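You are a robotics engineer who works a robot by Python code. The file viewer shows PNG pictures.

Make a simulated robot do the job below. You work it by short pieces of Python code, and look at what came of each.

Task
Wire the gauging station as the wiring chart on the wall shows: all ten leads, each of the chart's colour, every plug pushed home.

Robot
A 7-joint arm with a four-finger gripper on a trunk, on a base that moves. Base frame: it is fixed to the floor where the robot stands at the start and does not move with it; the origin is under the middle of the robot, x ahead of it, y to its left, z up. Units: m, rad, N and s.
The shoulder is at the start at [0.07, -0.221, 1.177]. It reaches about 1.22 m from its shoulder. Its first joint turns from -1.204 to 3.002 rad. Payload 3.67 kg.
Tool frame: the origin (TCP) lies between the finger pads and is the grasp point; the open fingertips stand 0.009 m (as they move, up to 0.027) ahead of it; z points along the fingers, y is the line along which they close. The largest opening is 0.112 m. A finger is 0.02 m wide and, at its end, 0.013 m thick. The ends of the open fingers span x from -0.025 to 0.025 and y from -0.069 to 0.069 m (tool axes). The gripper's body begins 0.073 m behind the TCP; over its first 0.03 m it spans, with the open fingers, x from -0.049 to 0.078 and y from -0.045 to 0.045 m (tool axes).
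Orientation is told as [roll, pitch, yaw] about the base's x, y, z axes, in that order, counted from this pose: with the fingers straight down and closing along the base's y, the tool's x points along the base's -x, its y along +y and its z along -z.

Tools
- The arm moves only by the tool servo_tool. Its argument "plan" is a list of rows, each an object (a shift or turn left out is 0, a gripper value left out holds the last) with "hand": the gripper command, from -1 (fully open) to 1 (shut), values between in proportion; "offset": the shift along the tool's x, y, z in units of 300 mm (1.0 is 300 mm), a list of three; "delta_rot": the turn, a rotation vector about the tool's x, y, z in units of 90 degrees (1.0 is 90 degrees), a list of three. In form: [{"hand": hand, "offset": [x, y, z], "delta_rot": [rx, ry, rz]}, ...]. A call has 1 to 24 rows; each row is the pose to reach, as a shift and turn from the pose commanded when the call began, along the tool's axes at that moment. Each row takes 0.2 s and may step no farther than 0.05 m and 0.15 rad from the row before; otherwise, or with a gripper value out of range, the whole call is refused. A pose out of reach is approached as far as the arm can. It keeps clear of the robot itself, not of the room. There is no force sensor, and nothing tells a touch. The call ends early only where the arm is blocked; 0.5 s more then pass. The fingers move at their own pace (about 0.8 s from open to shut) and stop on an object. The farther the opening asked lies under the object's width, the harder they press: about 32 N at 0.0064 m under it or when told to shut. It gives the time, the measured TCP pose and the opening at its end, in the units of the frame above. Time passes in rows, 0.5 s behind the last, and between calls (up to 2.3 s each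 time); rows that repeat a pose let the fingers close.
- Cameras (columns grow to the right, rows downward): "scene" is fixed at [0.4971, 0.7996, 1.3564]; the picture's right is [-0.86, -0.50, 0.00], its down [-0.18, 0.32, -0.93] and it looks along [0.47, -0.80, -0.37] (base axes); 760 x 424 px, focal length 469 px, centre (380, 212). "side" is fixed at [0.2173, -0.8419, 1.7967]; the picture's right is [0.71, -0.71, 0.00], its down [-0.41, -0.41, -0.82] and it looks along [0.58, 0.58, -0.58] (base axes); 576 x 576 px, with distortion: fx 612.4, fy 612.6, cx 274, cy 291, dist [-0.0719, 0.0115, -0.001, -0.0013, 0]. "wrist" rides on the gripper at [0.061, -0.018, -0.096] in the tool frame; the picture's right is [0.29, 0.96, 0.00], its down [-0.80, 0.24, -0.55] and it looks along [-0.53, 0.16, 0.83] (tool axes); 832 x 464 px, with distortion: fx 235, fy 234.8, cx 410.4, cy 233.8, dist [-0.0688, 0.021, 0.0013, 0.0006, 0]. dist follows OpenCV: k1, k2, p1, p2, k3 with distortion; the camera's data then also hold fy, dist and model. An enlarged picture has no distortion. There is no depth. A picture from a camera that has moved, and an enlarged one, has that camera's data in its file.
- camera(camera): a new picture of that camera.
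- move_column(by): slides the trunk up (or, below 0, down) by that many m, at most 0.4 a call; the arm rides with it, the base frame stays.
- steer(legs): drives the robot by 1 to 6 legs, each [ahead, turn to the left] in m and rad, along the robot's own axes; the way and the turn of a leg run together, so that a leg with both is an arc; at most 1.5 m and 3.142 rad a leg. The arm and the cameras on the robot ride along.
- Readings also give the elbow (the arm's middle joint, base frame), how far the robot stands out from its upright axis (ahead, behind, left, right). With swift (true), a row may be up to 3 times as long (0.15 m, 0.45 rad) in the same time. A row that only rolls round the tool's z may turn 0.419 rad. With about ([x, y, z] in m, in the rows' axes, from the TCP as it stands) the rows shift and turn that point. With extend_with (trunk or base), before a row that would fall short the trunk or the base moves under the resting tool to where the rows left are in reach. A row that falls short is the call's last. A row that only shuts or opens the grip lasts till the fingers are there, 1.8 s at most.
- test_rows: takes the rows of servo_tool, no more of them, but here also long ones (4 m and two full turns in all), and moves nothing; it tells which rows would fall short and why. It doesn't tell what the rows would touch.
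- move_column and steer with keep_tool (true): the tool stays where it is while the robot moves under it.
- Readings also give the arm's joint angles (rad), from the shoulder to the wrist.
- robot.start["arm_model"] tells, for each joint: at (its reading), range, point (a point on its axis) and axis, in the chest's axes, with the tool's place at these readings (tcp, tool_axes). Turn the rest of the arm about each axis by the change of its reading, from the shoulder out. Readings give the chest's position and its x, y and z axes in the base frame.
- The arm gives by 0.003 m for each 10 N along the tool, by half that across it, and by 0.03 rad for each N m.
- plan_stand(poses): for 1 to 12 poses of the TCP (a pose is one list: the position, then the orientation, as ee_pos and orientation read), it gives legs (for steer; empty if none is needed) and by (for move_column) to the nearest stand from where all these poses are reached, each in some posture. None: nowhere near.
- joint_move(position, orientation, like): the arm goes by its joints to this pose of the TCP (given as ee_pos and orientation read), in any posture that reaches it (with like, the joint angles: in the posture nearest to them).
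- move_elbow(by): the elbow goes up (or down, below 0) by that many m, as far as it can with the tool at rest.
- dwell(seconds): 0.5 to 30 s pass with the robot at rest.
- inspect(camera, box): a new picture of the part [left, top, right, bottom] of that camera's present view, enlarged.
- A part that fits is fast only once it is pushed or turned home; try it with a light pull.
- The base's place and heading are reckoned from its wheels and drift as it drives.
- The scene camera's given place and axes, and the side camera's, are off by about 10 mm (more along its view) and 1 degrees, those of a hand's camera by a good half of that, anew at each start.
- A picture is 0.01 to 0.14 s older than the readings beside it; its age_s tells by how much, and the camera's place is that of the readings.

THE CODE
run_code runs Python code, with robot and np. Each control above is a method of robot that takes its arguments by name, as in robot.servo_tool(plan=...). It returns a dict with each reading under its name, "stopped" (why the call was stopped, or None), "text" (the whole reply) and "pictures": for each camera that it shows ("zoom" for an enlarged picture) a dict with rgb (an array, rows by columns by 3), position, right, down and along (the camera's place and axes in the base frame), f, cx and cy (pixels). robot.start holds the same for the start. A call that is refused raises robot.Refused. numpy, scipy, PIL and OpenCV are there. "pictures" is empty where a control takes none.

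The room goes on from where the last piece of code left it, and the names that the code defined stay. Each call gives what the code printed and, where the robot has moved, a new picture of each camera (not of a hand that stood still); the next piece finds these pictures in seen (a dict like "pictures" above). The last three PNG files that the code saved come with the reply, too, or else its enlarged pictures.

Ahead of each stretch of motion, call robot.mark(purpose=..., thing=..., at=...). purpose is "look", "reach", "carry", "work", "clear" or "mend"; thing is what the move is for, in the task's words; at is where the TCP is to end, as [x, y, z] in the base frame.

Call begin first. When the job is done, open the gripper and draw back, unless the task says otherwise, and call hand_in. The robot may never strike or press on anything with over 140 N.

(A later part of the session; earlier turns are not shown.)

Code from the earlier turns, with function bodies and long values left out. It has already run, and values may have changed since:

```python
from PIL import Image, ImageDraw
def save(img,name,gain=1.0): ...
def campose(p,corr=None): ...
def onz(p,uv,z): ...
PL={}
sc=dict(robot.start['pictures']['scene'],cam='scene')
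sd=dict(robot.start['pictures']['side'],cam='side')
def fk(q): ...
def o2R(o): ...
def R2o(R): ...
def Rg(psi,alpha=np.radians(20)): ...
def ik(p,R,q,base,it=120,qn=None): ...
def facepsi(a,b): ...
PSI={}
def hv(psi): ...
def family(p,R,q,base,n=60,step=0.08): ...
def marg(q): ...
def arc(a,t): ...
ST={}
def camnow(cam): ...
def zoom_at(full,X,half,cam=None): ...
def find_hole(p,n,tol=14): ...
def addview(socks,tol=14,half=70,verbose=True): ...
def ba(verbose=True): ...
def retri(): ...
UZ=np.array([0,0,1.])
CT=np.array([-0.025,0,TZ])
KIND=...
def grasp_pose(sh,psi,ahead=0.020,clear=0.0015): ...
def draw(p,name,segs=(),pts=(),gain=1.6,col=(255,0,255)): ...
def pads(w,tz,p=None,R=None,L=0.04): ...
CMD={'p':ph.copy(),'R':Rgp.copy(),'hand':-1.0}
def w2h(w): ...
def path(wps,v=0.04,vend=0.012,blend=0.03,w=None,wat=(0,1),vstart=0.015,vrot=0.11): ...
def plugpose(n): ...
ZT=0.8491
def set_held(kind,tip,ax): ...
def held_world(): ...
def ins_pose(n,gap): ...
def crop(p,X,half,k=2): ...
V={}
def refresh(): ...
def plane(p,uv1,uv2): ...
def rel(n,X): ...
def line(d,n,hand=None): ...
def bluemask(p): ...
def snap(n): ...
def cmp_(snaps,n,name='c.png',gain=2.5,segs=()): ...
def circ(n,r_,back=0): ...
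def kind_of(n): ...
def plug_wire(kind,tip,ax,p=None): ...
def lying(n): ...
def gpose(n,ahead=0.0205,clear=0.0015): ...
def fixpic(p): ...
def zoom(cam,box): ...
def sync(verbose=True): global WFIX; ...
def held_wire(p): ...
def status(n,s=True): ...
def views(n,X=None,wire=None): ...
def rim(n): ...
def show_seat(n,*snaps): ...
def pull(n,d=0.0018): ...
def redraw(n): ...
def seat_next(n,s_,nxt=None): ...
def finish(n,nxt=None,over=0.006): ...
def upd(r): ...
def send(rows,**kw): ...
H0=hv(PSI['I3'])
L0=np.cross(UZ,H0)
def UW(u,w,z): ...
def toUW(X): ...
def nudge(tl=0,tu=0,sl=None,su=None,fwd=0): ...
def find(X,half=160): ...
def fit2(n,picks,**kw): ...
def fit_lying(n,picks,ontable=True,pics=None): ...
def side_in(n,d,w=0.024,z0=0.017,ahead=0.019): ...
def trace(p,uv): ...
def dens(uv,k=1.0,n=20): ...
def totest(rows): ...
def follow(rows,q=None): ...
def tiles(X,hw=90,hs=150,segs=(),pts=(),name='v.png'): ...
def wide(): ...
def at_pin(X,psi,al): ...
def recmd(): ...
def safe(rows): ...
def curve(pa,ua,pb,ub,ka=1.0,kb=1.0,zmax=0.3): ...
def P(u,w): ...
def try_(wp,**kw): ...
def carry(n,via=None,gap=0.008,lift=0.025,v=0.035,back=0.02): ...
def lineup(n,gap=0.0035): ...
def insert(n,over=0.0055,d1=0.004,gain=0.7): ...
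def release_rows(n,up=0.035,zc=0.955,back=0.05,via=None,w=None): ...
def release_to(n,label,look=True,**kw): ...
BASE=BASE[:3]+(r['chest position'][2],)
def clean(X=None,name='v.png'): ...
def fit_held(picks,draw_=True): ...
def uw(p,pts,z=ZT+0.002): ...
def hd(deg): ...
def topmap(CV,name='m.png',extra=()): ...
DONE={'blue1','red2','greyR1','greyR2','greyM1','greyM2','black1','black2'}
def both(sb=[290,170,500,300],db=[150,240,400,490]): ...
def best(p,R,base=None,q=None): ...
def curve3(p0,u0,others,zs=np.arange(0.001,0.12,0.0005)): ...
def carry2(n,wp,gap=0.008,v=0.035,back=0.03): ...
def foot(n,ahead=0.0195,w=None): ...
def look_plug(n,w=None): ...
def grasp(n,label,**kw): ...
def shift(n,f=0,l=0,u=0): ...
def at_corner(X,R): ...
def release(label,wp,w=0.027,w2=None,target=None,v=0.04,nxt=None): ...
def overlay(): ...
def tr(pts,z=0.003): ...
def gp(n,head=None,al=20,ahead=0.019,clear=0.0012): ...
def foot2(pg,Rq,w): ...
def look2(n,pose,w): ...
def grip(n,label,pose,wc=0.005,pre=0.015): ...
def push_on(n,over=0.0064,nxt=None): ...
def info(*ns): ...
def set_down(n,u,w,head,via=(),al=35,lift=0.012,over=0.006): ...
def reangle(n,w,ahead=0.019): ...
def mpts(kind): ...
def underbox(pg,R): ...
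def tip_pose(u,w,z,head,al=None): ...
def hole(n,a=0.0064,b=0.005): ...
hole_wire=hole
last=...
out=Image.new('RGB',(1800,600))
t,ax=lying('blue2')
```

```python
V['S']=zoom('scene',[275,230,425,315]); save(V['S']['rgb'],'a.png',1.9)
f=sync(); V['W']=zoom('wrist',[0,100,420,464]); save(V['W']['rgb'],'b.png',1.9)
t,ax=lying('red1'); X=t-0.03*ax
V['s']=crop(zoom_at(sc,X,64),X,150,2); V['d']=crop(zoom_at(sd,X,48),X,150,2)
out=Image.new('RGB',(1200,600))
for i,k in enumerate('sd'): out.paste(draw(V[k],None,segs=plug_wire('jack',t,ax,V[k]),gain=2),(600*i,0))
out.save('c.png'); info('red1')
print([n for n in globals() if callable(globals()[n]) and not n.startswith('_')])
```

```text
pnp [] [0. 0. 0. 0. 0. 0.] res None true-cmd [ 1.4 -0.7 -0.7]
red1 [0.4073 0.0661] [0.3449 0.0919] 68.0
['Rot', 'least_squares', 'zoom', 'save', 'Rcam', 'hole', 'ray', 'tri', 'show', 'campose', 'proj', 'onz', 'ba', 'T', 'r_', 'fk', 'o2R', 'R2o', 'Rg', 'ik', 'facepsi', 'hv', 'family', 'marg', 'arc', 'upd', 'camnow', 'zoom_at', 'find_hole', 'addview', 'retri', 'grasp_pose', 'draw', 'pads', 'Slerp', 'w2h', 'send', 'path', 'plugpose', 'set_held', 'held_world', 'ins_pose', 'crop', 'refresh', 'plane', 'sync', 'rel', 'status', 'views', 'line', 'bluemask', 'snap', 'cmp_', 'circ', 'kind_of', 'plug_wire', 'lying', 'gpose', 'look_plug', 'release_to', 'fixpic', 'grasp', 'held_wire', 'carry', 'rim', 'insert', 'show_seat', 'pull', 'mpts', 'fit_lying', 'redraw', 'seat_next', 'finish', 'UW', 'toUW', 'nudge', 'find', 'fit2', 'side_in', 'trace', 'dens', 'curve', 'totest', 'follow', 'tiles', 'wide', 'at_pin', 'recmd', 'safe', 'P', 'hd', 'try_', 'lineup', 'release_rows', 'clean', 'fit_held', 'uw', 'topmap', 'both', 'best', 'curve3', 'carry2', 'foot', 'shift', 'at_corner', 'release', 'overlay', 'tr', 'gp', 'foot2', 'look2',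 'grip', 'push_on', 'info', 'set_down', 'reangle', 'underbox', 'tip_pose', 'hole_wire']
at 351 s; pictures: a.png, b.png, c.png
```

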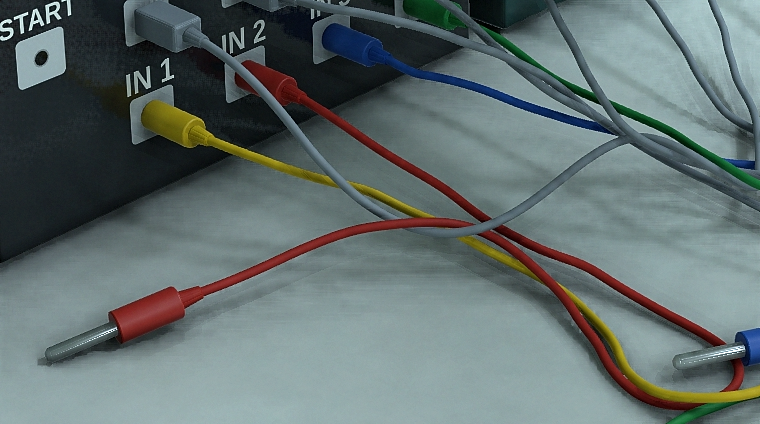

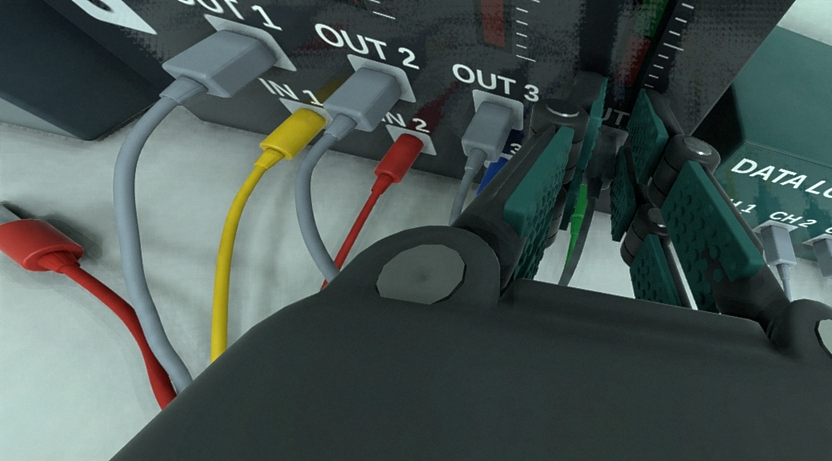

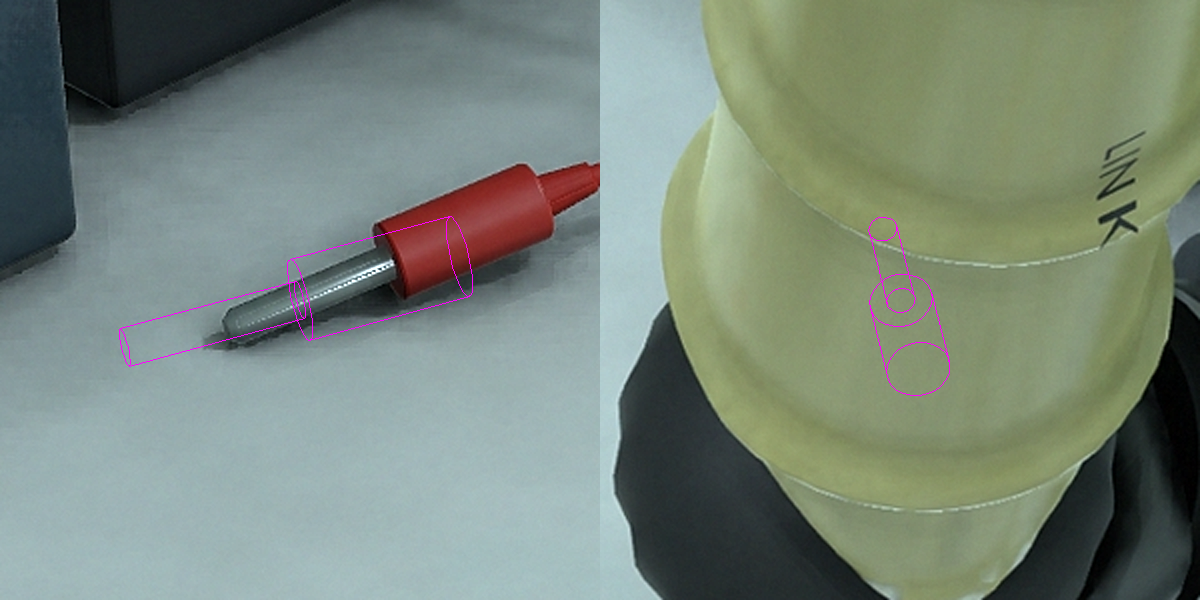

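```python
V['w']=zoom('wrist',[0,215,120,282]); save(V['w']['rgb'],'b.png',2.2)
print(V['w'].get('fixed'))
```

```text
True
at 351 s; pictures: b.png
```

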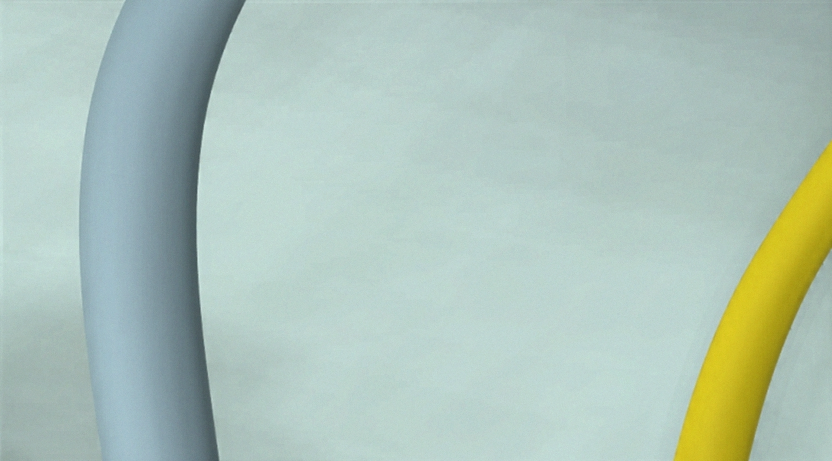

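```python
fit_lying('red1',[('s','t',226,325),('s','s',390,260),('s','e',589,176),('W','e',73,268),('W','r',55,259)],ontable=False)
info('red1'); t,ax=lying('red1'); print('tip z',t[2]-ZT)
cv=curve3(V['S'],[(205,291),(260,270),(310,246),(360,228),(400,223),(440,223)],[(V['W'],[(73,268),(100,290),(125,318),(147,355),(168,405)])]); print(cv.round(0))
cx=curve3(V['S'],[(205,43),(250,75),(290,125),(325,170),(360,200),(400,222)],[(V['W'],[(168,102),(140,135),(124,185),(128,250),(145,320),(183,390)])]); print(cx.round(0))
out=Image.new('RGB',(1432,600)); out.paste(draw(V['s'],None,segs=plug_wire('jack',t,ax,V['s']),gain=2),(0,0)); out.paste(draw(V['W'],None,segs=plug_wire('jack',t,ax,V['W']),gain=2),(600,0)); out.save('c.png')
```

```text
red1 tip [1.0739 0.1998 0.8557] uw [0.3921 0.0741] yaw,pitch [65.4 -4.2] max res 1.8 zc 0.0098
red1 [0.3921 0.0741] [0.3268 0.0905] 76.0
tip z 0.006600045831823831
[[324.  91.  12.   1.]
 [302. 100.  16.   2.]
 [281. 109.  21.   1.]
 [261. 118.  25.   2.]
 [247. 129.  26.   1.]
 [204. 111.   1.  10.]]
[[271.  37.  89.   2.]
 [269.  62.  81.   1.]
 [266.  83.  64.   1.]
 [263. 100.  46.   2.]
 [255. 113.  34.   1.]
 [245. 126.  24.   2.]]
at 351 s; pictures: c.png
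```

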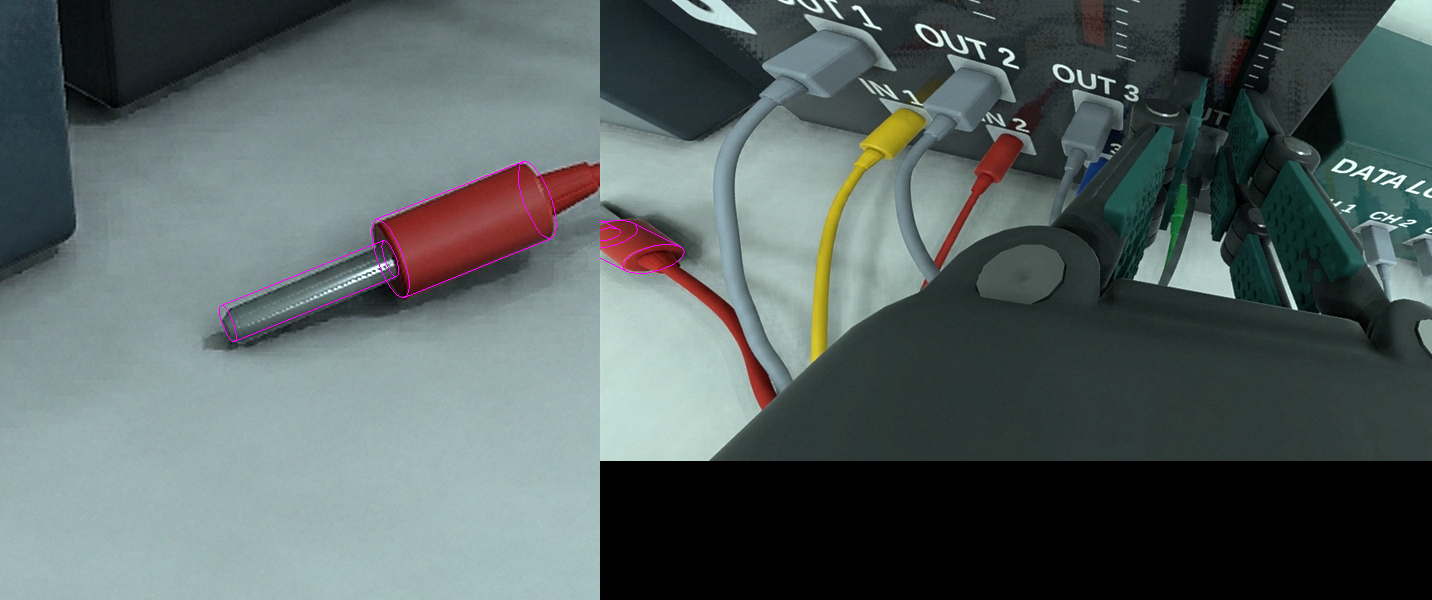

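```python
# refit with the tip resting on the table
p=V['s']; t=onz(p,(226,325),ZT+0.0035); o=campose(p)[0]
d=onz(p,(589,176),ZT)-o; d/=np.linalg.norm(d); b_=(t-o)@d; disc=b_**2-((t-o)@(t-o)-0.067**2)
for s_ in(b_-np.sqrt(disc),b_+np.sqrt(disc)):
    e=o+s_*d; a=(t-e)/np.linalg.norm(t-e); print(toUW(t),toUW(e)-[0,0,ZT],np.degrees(np.arctan2(a@L0,a@H0)),np.degrees(np.arcsin(a[2])))
    if e[2]>ZT+0.005 and e[2]<ZT+0.02: PL['red1']=(t,e)
HB=[((-0.025,0.025),(-0.032,-0.0135),(-0.073,0.0265)),((-0.025,0.025),(0.0135,0.032),(-0.073,0.0265)),((-0.049,0.049),(-0.045,0.045),(-0.145,-0.073)),((-0.063,-0.04),(-0.02,0.02),(-0.125,-0.075)),((-0.05,0.05),(-0.05,0.05),(-0.28,-0.145))]
def hand_dist(pose,pts):
    p,R=pose; Y=(np.atleast_2d(pts)-p)@R; out=[]
    for B in HB:
        lo,hi=np.array(B).T; out.append(np.linalg.norm(np.maximum(0,np.maximum(lo-Y,Y-hi)),axis=1))
    return (np.min(out,0)*1000).round(0),np.argmin(out,0)
def gp2(n,head,al,clr=0.0015,clear=0.0012):
    "steep grip whose upper fingertips stay clr behind the plug's shoulder"
    t,ax=lying(n); sh=t-KIND[kind_of(n)]['pin']*ax; R=Rg(hd(head),np.radians(al)); h=hv(hd(head)); a=h*np.sqrt(1-ax[2]**2)+ax[2]*UZ
    c=sh-0.022*ax; sh2=c+0.022*a; C=np.array([c[0],c[1],ZT+clear]); top=C+0.05*R[:,0]
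    C=C+h*((sh2-top)@a-clr)/(h@a); up=np.cross(a,np.cross(UZ,h)); hh=(sh2-C)@up; rel_=np.radians(al)+np.arcsin(ax[2])
    print('rel dip %.1f, ahead %.1f, axis over corner %.1f, overlap %.1f'%(np.degrees(rel_),1000*(sh2-C)@a,1000*hh,1000*(KIND[kind_of(n)]['body']-(sh2-C)@a+hh*np.tan(rel_))))
    return C-R@CT,R
XS=np.array([UW(a/1000,b/1000,ZT+c/1000) for a,b,c,_ in list(cx)+list(cv[:5])]+[UW(0.16,0.15,ZT+0.045),UW(0.2,0.09,ZT+0.07),UW(0.15,0.09,ZT+0.07)])
for hdg,al in((62,35),(62,38),(66,38),(58,36)):
    pose=gp2('red1',hdg,al); print(hdg,al,toUW(pose[0]+pose[1]@CT)[:2],hand_dist(pose,XS),best(*pose))
V['S2']=zoom('scene',[330,215,450,282]); save(V['S2']['rgb'],'a.png',1.9)
```

```text
[0.3896 0.0699 0.8526] [0.3449 0.1126 0.0293] 46.33762564458505 -22.635101290531566
[0.3896 0.0699 0.8526] [0.3266 0.091  0.0126] 71.5363387582404 -7.826165450890963
rel dip 27.2, ahead 24.3, axis over corner 9.8, overlap 8.7
62 35 [0.3375 0.088 ] (array([38., 17.,  6.,  4., 12.,  7., 10., 12., 19., 19.,  7., 43., 18., 39.]), array([2, 2, 1, 1, 2, 3, 1, 1, 1, 2, 3, 3, 2, 4])) (np.float64(1.12), array([ 1.36,  0.98,  1.12,  1.39, -0.23,  0.11,  1.86]))
rel dip 30.2, ahead 26.6, axis over corner 10.1, overlap 7.2
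62 38 [0.3355 0.0891] (array([37., 17.,  6.,  7., 15., 11., 10., 13., 20., 23., 11., 46., 18., 42.]), array([2, 2, 1, 1, 2, 3, 1, 1, 1, 2, 3, 3, 2, 4])) (np.float64(1.12), array([ 1.46,  0.95,  0.98,  1.39, -0.12,  0.1 ,  1.83]))
rel dip 30.2, ahead 26.6, axis over corner 10.1, overlap 7.2
66 38 [0.3353 0.0887] (array([33., 13.,  1.,  8., 14., 11., 11., 15., 22., 23., 11., 47.,  9., 35.]), array([2, 2, 1, 1, 2, 3, 1, 1, 1, 2, 3, 3, 2, 4])) (np.float64(1.15), array([ 1.43,  0.95,  1.02,  1.36, -0.17,  0.02,  1.82]))
rel dip 28.2, ahead 25.1, axis over corner 9.9, overlap 8.2
58 36 [0.337  0.0886] (array([42., 22., 10.,  4., 14.,  9.,  9., 11., 18., 21.,  9., 46., 26., 50.]), array([2, 2, 1, 1, 2, 3, 1, 1, 1, 2, 3, 3, 2, 4])) (np.float64(1.1), array([ 1.41,  0.96,  1.04,  1.42, -0.13,  0.19,  1.85]))
at 351 s; pictures: a.png
```

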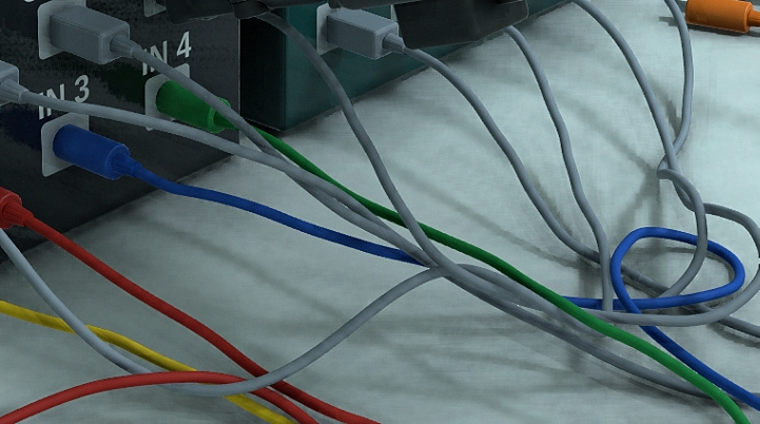

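```python
pose=gp2('red1',62,35,clr=0.0005); pg,Rq=pose
def cp(u,w,z,head,al): return at_corner(UW(u,w,ZT+z),Rg(hd(head),np.radians(al)))
wp=[cp(0.16,0.085,0.15,12,24),cp(0.30,0.09,0.135,50,33),(pg+0.075*UZ,Rq),(pg+0.03*UZ,Rq)]
hh=CMD['R'][:,2]*[1,1,0]; hh/=np.linalg.norm(hh)
rows=try_([(CMD['p']-0.035*hh+0.018*UZ,CMD['R'])]+wp,v=0.04,vend=0.01,blend=0.02)
q=np.array(ST['joint angles'])
for p_,R_,_ in rows:
    q,e,el=ik(p_,R_,q,BASE); print(q.round(2),hand_dist((p_,R_),XS)[0].min())
```

```text
rel dip 27.2, ahead 23.3, axis over corner 9.7, overlap 9.6
17 (array([ 1.6 ,  0.92,  0.78,  1.43, -0.76,  0.17,  2.57]), array([0.43, 0.  , 1.37]), np.float64(0.0001)) every row is in reach
[1.91 0.85 0.28 1.71 0.21 1.15 2.57] 43.0
[1.94 0.85 0.27 1.77 0.22 1.19 2.56] 47.0
[2.   0.86 0.25 1.83 0.17 1.15 2.53] 57.0
[2.06 0.86 0.23 1.87 0.13 1.08 2.49] 76.0
[2.08 0.85 0.22 1.87 0.08 0.99 2.47] 78.0
[2.08 0.85 0.23 1.85 0.01 0.89 2.46] 77.0
[ 2.07  0.84  0.23  1.82 -0.05  0.79  2.46] 75.0
[ 2.06  0.84  0.25  1.78 -0.13  0.68  2.46] 69.0
[ 2.05  0.84  0.28  1.74 -0.21  0.57  2.47] 61.0
[ 2.02  0.85  0.32  1.7  -0.29  0.47  2.48] 55.0
[ 1.97  0.86  0.39  1.65 -0.39  0.38  2.5 ] 48.0
[ 1.89  0.88  0.48  1.59 -0.51  0.3   2.52] 40.0
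[ 1.79  0.91  0.6   1.53 -0.62  0.22  2.54] 35.0
[ 1.71  0.92  0.69  1.48 -0.7   0.17  2.55] 29.0
[ 1.67  0.92  0.73  1.46 -0.72  0.17  2.56] 24.0
[ 1.63  0.92  0.76  1.45 -0.75  0.17  2.57] 18.0
[ 1.6   0.92  0.78  1.43 -0.76  0.17  2.57] 11.0
at 351 s; pictures: scene, wrist, side
```

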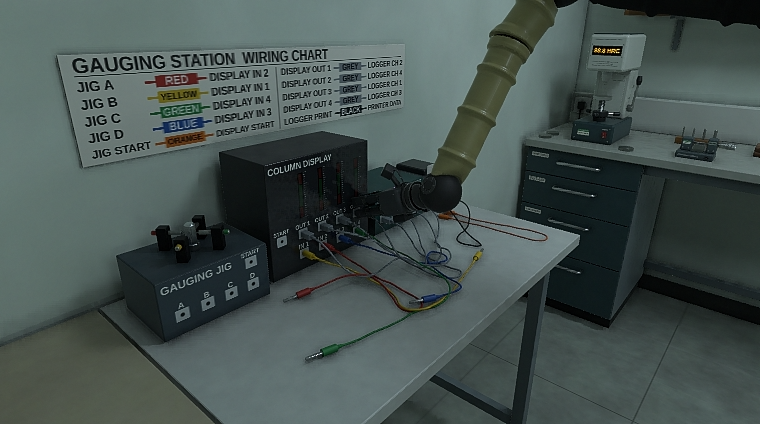

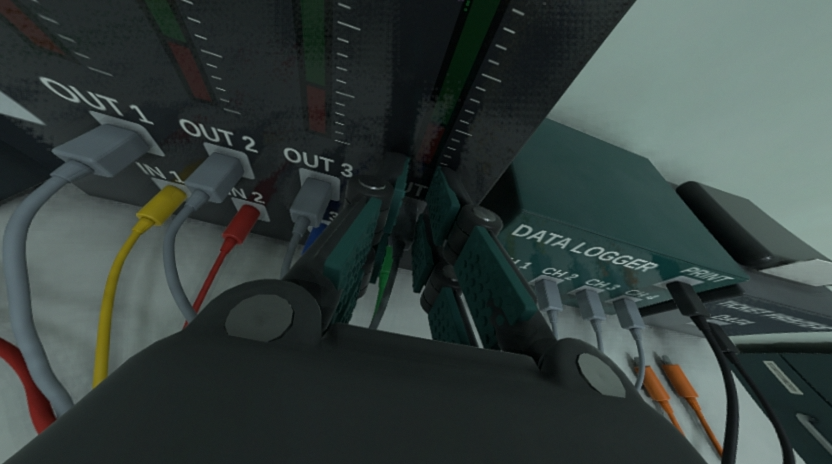

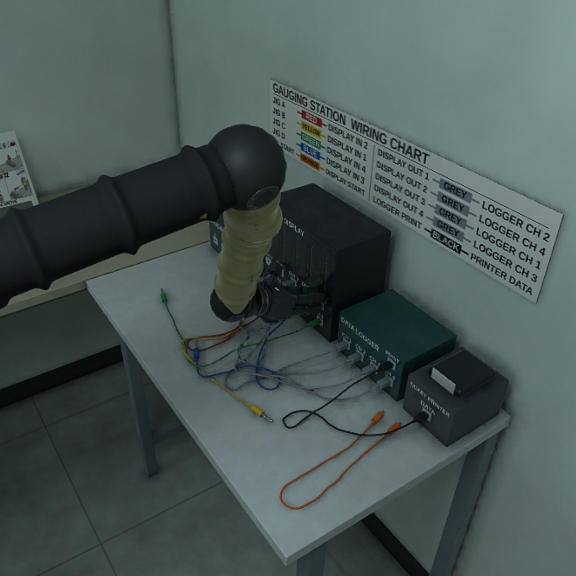

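```python
release('red lead',wp,w=0.027,target=pg)
look2('red1',pose,0.027); both()
```

```text
t 352.5 w 0.0267 err [-0.2 -1.1  0.6] [5. 3. 0.] q [2.  0.9 0.3 1.8 0.2 1.2 2.6] elz 1.4747
t 355.9 w 0.0267 err [ 2.  -0.2  0.5] [-1.  1. -3.] q [ 1.6  0.9  0.8  1.4 -0.7  0.2  2.5] elz 1.3619
  pnp ['DS', 'JS', 'JD', 'JC', 'JB'] [-0.6 -1.3  1.2  0.4  0.1 -0.2] res 0.7 true-cmd [ 0.5 -1.5  0.6]
at 356 s; pictures: scene, wrist, side, v.png, a.png, b.png
```

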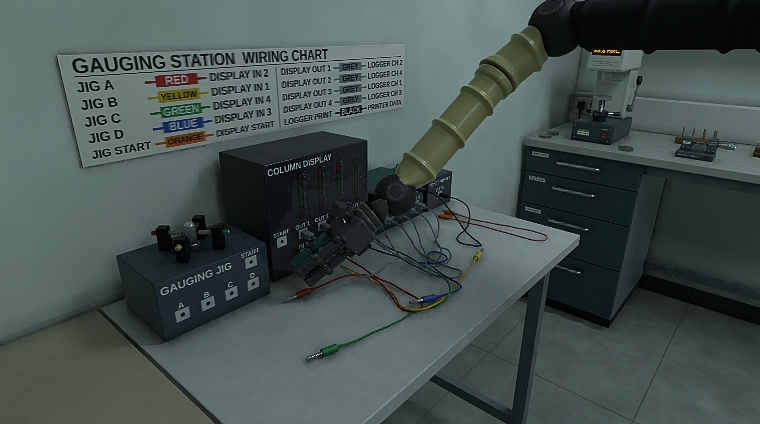

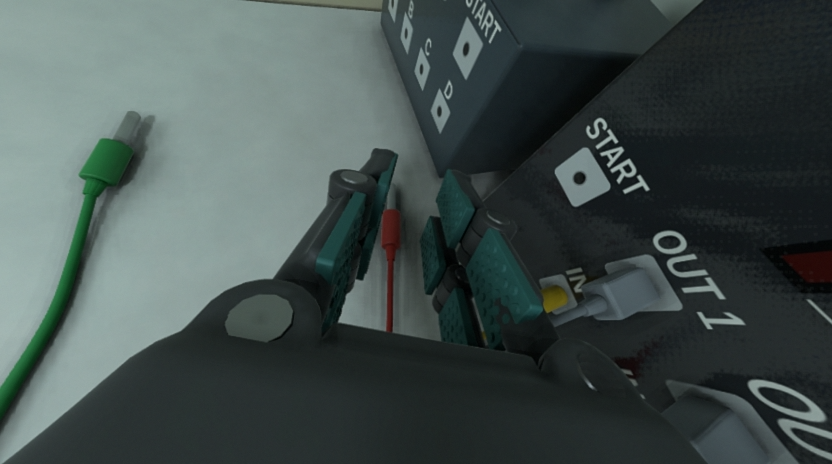

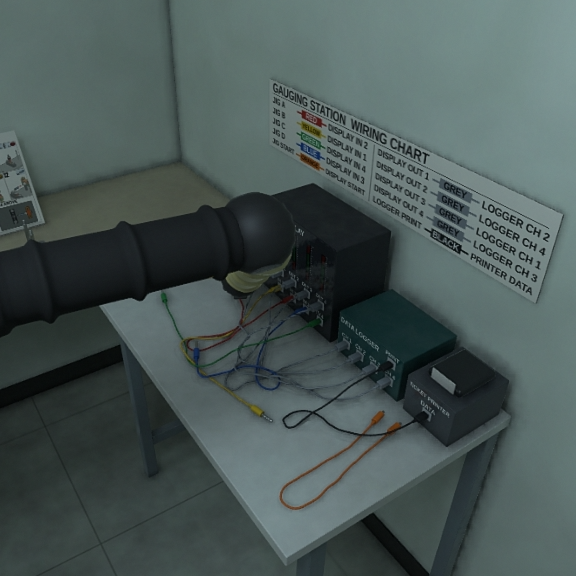

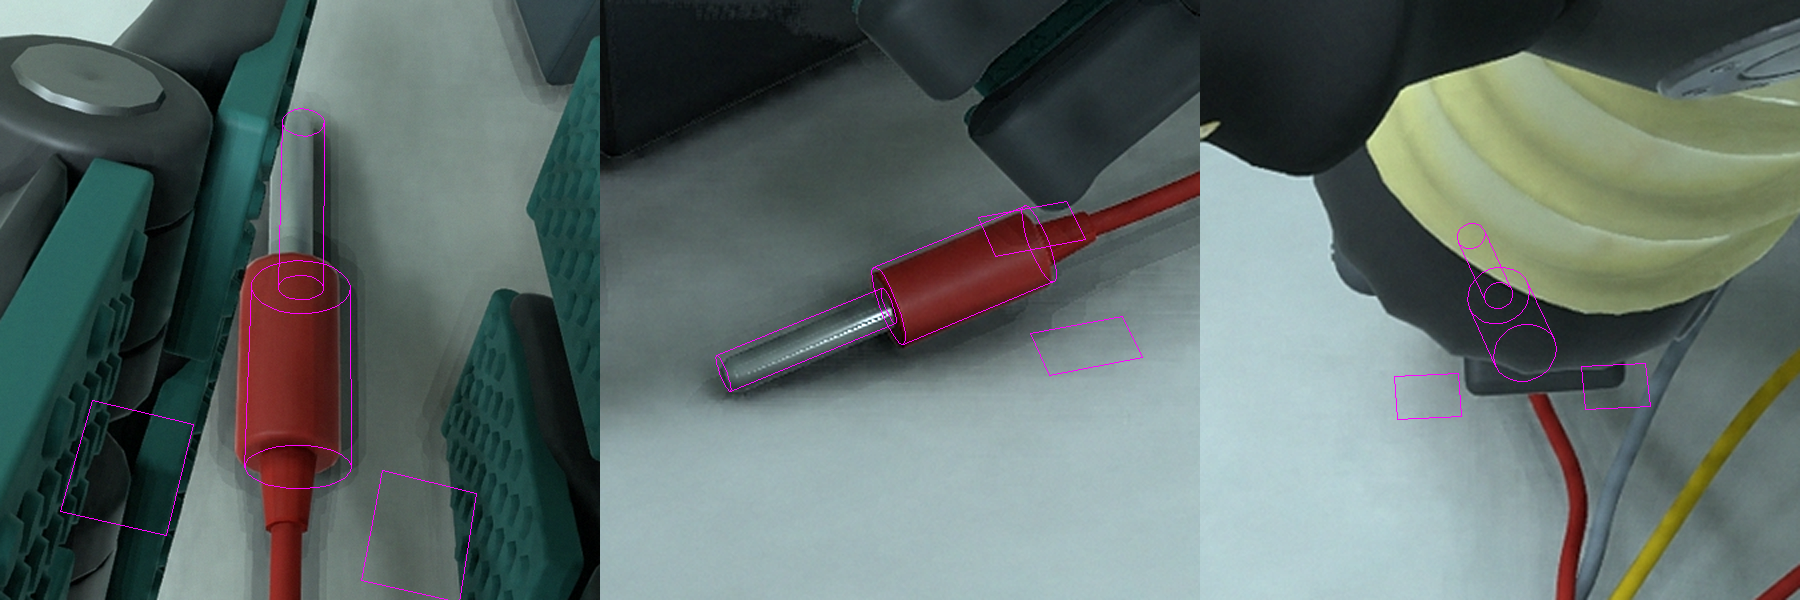

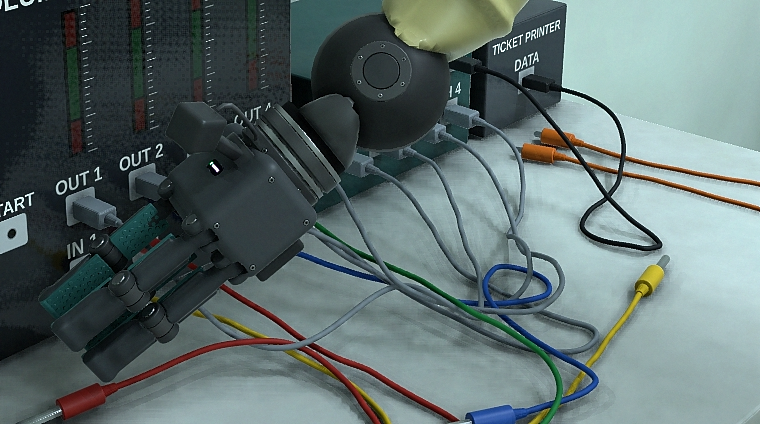

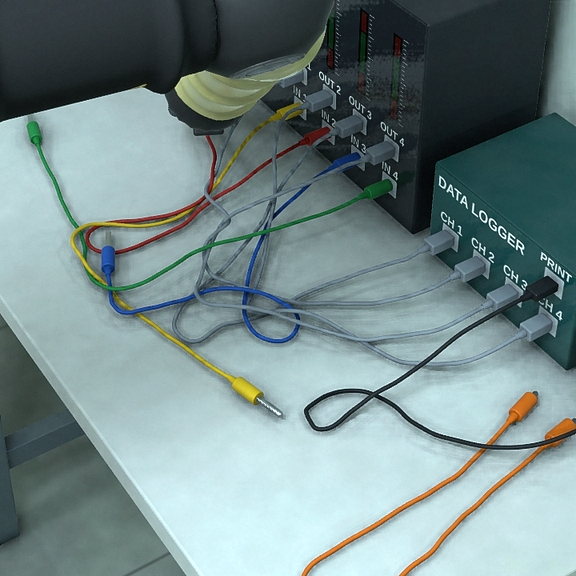

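```python
fit_lying('red1',[('w','t',295,119),('w','e',287,523),('w','s',291,280),('s','t',722,372),('s','s',888,308),('s','e',1091,224)],ontable=False)
info('red1'); print(lying('red1')[0][2]-ZT)
pose=gp2('red1',64,35,clr=0.0005); print(hand_dist(pose,XS))
grip('red1','red lead',pose); overlay()
```

```text
red1 tip [1.0767 0.1979 0.8534] uw [0.3908 0.0709] yaw,pitch [60.5 -8.2] max res 0.9 zc 0.0106
red1 [0.3908 0.0709] [0.3276 0.0926] 71.0
0.0042616264659243175
rel dip 26.8, ahead 23.0, axis over corner 10.8, overlap 10.4
(array([36., 15.,  5.,  6., 10.,  5.,  9., 13., 20., 18.,  5., 44., 15., 36.]), array([2, 2, 1, 1, 2, 3, 1, 1, 1, 2, 3, 3, 2, 4]))
t 357.5 w 0.0144 err [ 1.2 -1.8  0.1] [ 2. -1. -3.] q [ 1.5  0.9  0.9  1.4 -0.8  0.1  2.5] elz 1.321
  pnp ['DS', 'JD', 'JC'] [-3.6 -0.8  1.6  1.2 -0.1 -0.1] res 1.1 true-cmd [-0.2 -2.7  1. ]
  held {'kind': 'jack', 'tip': array([0.0088, 0.    , 0.0708]), 'ax': array([0.4485, 0.    , 0.8938]), 'label': 'red lead'}
  pnp ['DS', 'JD', 'JC'] [-3.6 -0.8  1.6  1.2 -0.1 -0.1] res 1.2 true-cmd [-0.2 -2.7  1. ]
at 358 s; pictures: scene, wrist, side, v.png
```

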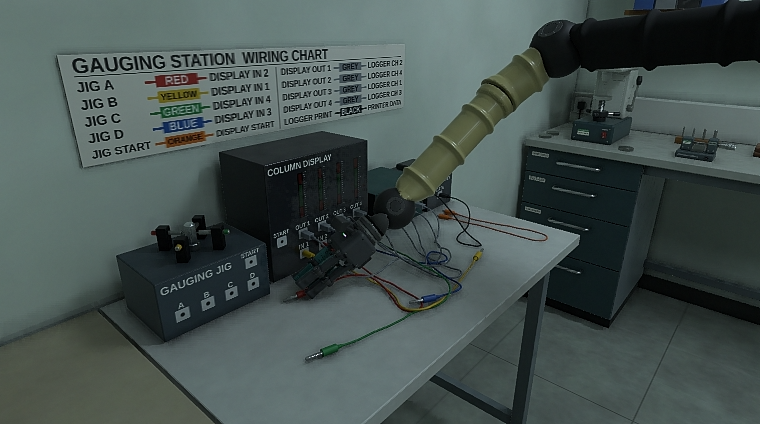

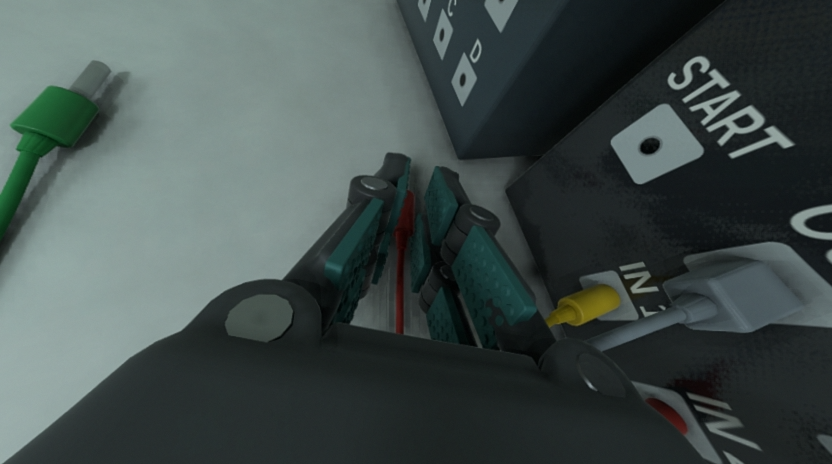

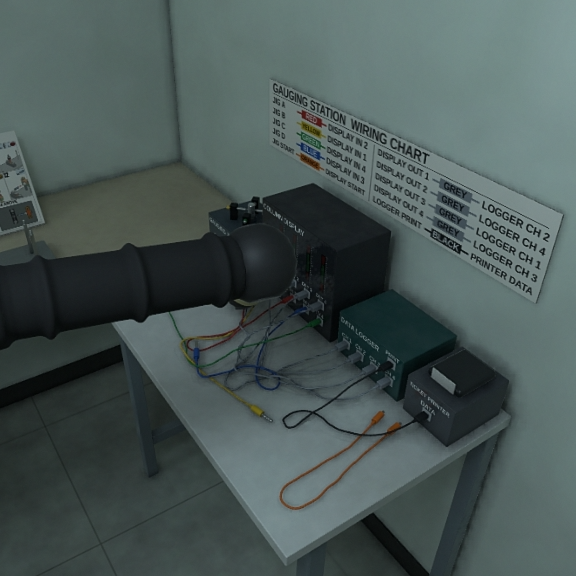

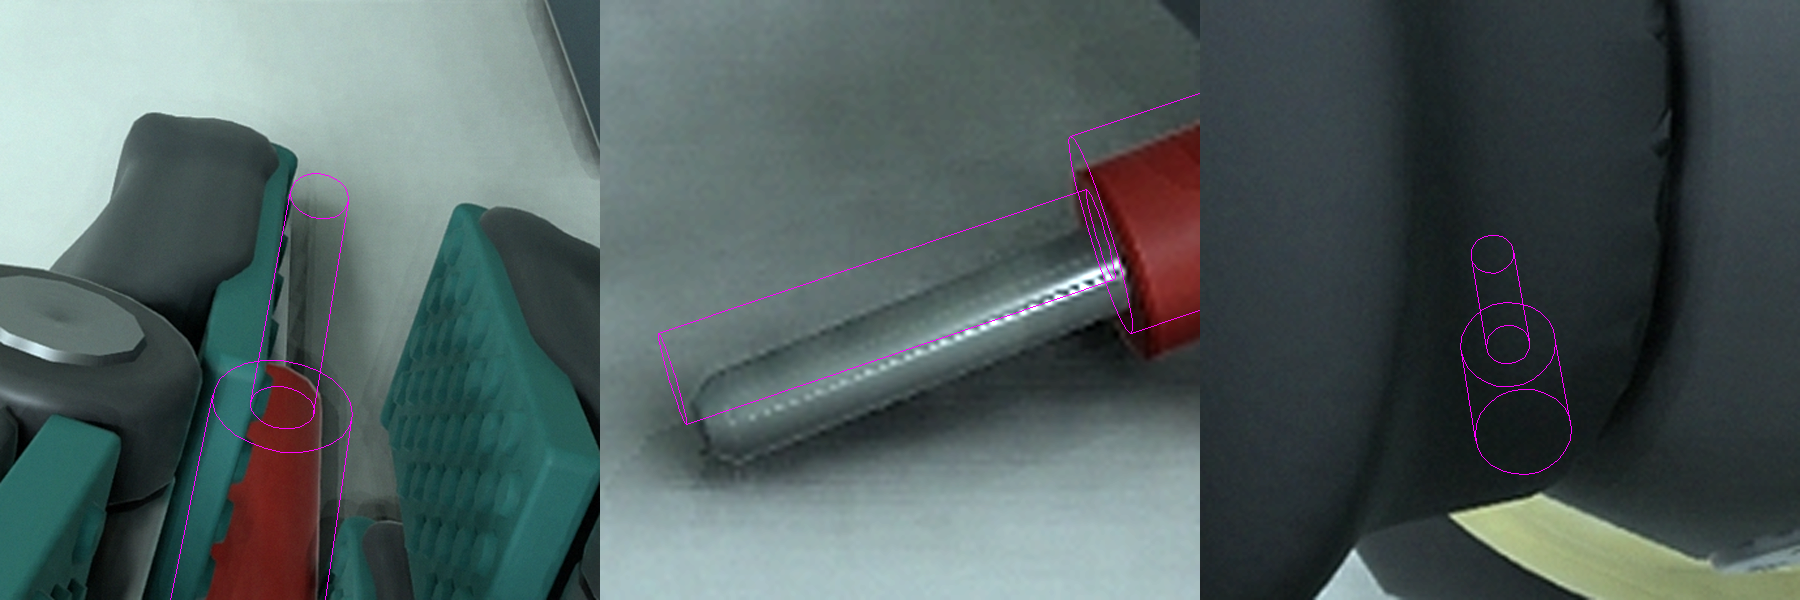

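```python
tip,ax=held_world(); X=tip-0.04*ax; f=sync()
V['w']=crop(zoom_at(f,X,70),X,225,600/450); V['s']=crop(zoom_at(sc,X,64),X,120,2.5)
out=Image.new('RGB',(1200,600))
for i,k in enumerate('ws'): out.paste(Image.fromarray((255*(V[k]['rgb']/255.*1.8).clip(0,1)**0.7).astype(np.uint8)),(600*i,0))
out.save('v.png')
```

```text
pnp ['DS', 'JD', 'JC'] [-3.6 -0.8  1.6  1.2 -0.1 -0.1] res 1.1 true-cmd [-0.2 -2.7  1. ]
at 358 s; pictures: v.png
```

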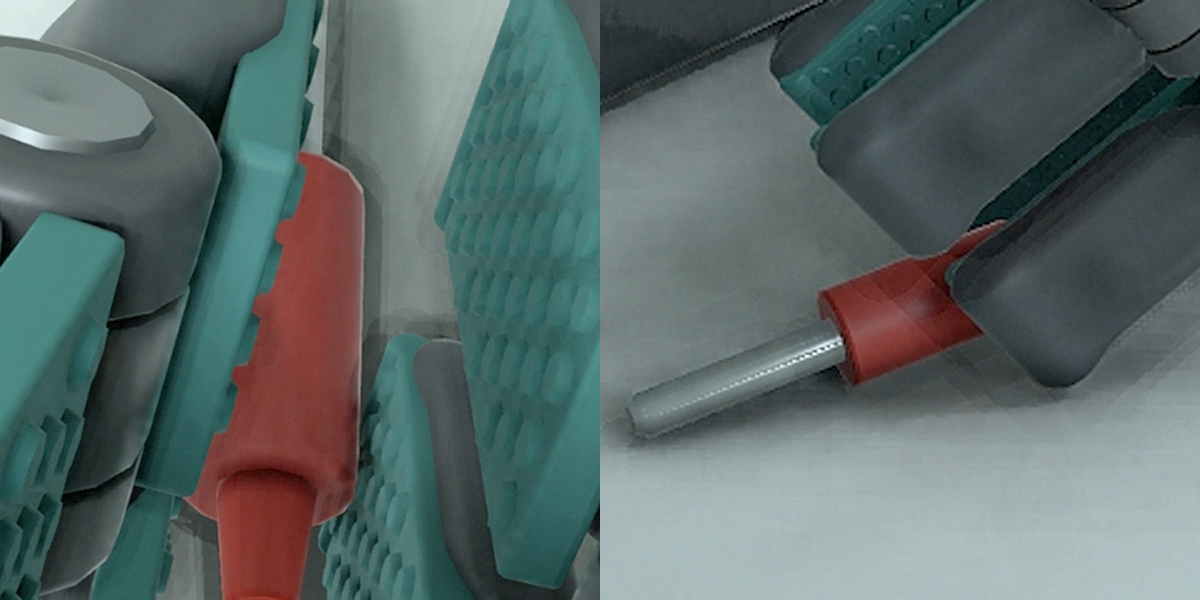

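```python
wp=[(CMD['p']+0.025*UZ+0.004*L0,CMD['R']),tip_pose(0.43,0.09,0.06,60,33),tip_pose(0.52,0.105,0.075,32,29),tip_pose(0.567,0.085,0.055,6)]
pi_,Ri=ins_pose('JA',0.012)
rows=try_(wp+[(pi_-0.02*hv(PSI['JA']),Ri),(pi_,Ri)],v=0.035,vend=0.005,blend=0.02)
carry2('JA',wp,gap=0.012,back=0.02); both([150,230,500,400],[130,250,330,450])
```

```text
18 (array([1.51, 0.12, 0.59, 0.86, 0.91, 1.04, 2.19]), array([0.47, 0.  , 1.32]), np.float64(0.0001)) every row is in reach
t 361.5 w 0.0144 err [ 0.4 -1.1  0.6] [ 1. -3.  3.] q [1.5 0.1 0.6 0.9 0.9 1.  2.2] elz 1.3208
  pnp ['JA', 'JB', 'JC', 'JS', 'JD'] [-2.3 -1.   1.4 -0.4  0.1 -0. ] res 0.4 true-cmd [-1.8 -1.7  0.9]
  tip in,left,up mm [-13.3  -1.8   1.1] axis left,up deg [0.2 0.2] lag [-1.4 -2.   0.9]
at 362 s; pictures: scene, wrist, side, v.png, a.png, b.png
```

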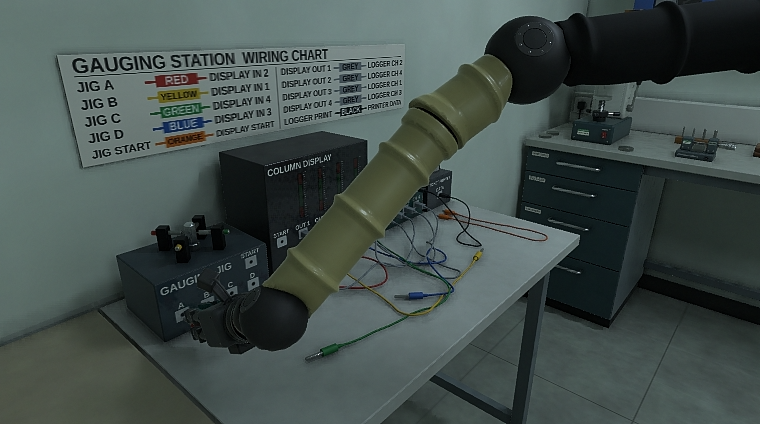

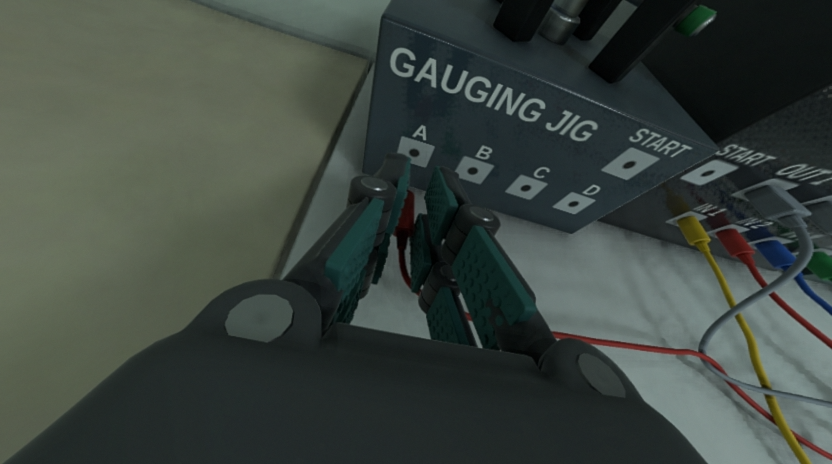

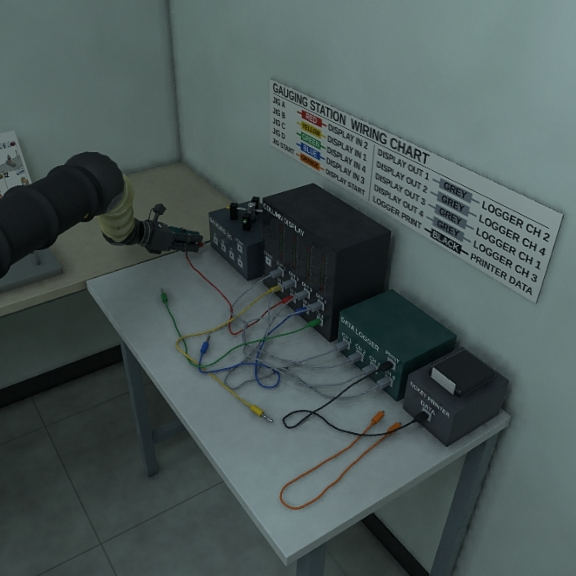

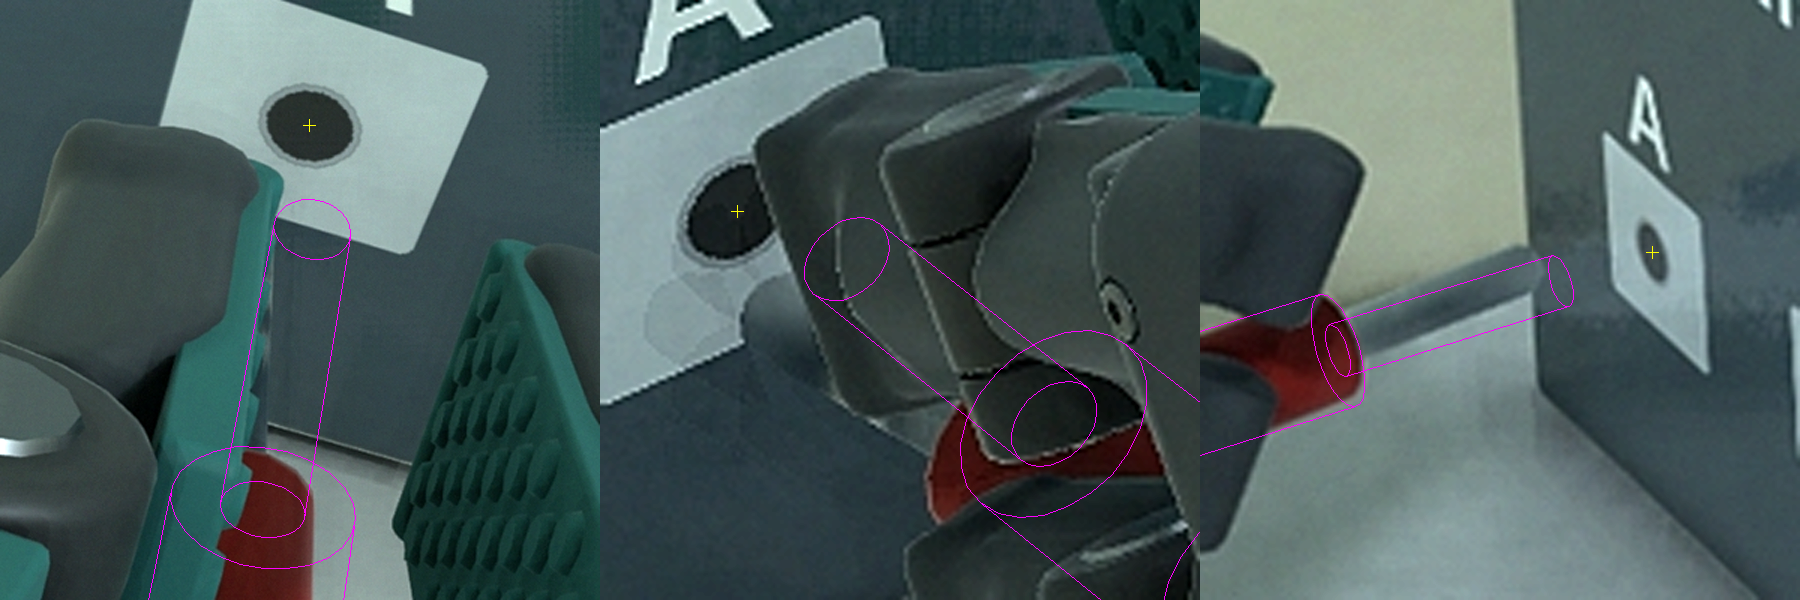

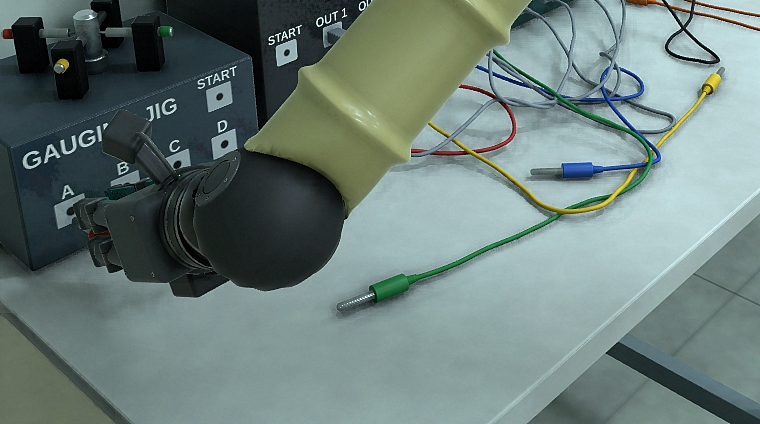

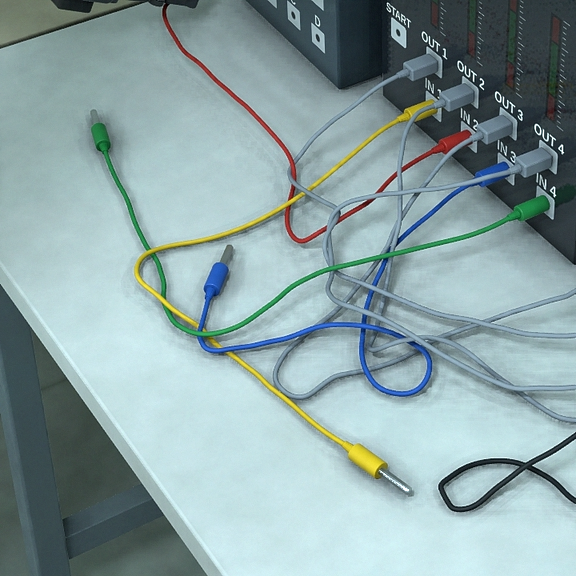

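```python
tip,ax=held_world(); X=tip-0.02*ax+0.003*L0; f=sync()
V['w']=crop(zoom_at(f,X,80),X,230,600/460); V['s']=crop(zoom_at(sc,X,64),X,75,4); V['d']=crop(zoom_at(sd,X,48),X,75,4)
def bright(k,g=1.8): return Image.fromarray((255*(V[k]['rgb']/255.*g).clip(0,1)**0.7).astype(np.uint8))
out=Image.new('RGB',(1800,600))
for i,k in enumerate('wsd'): out.paste(bright(k),(600*i,0))
out.save('v.png')
```

```text
pnp ['JA', 'JB', 'JC', 'JS', 'JD'] [-2.3 -1.   1.4 -0.4  0.1 -0. ] res 0.4 true-cmd [-1.8 -1.7  0.9]
at 362 s; pictures: v.png
```

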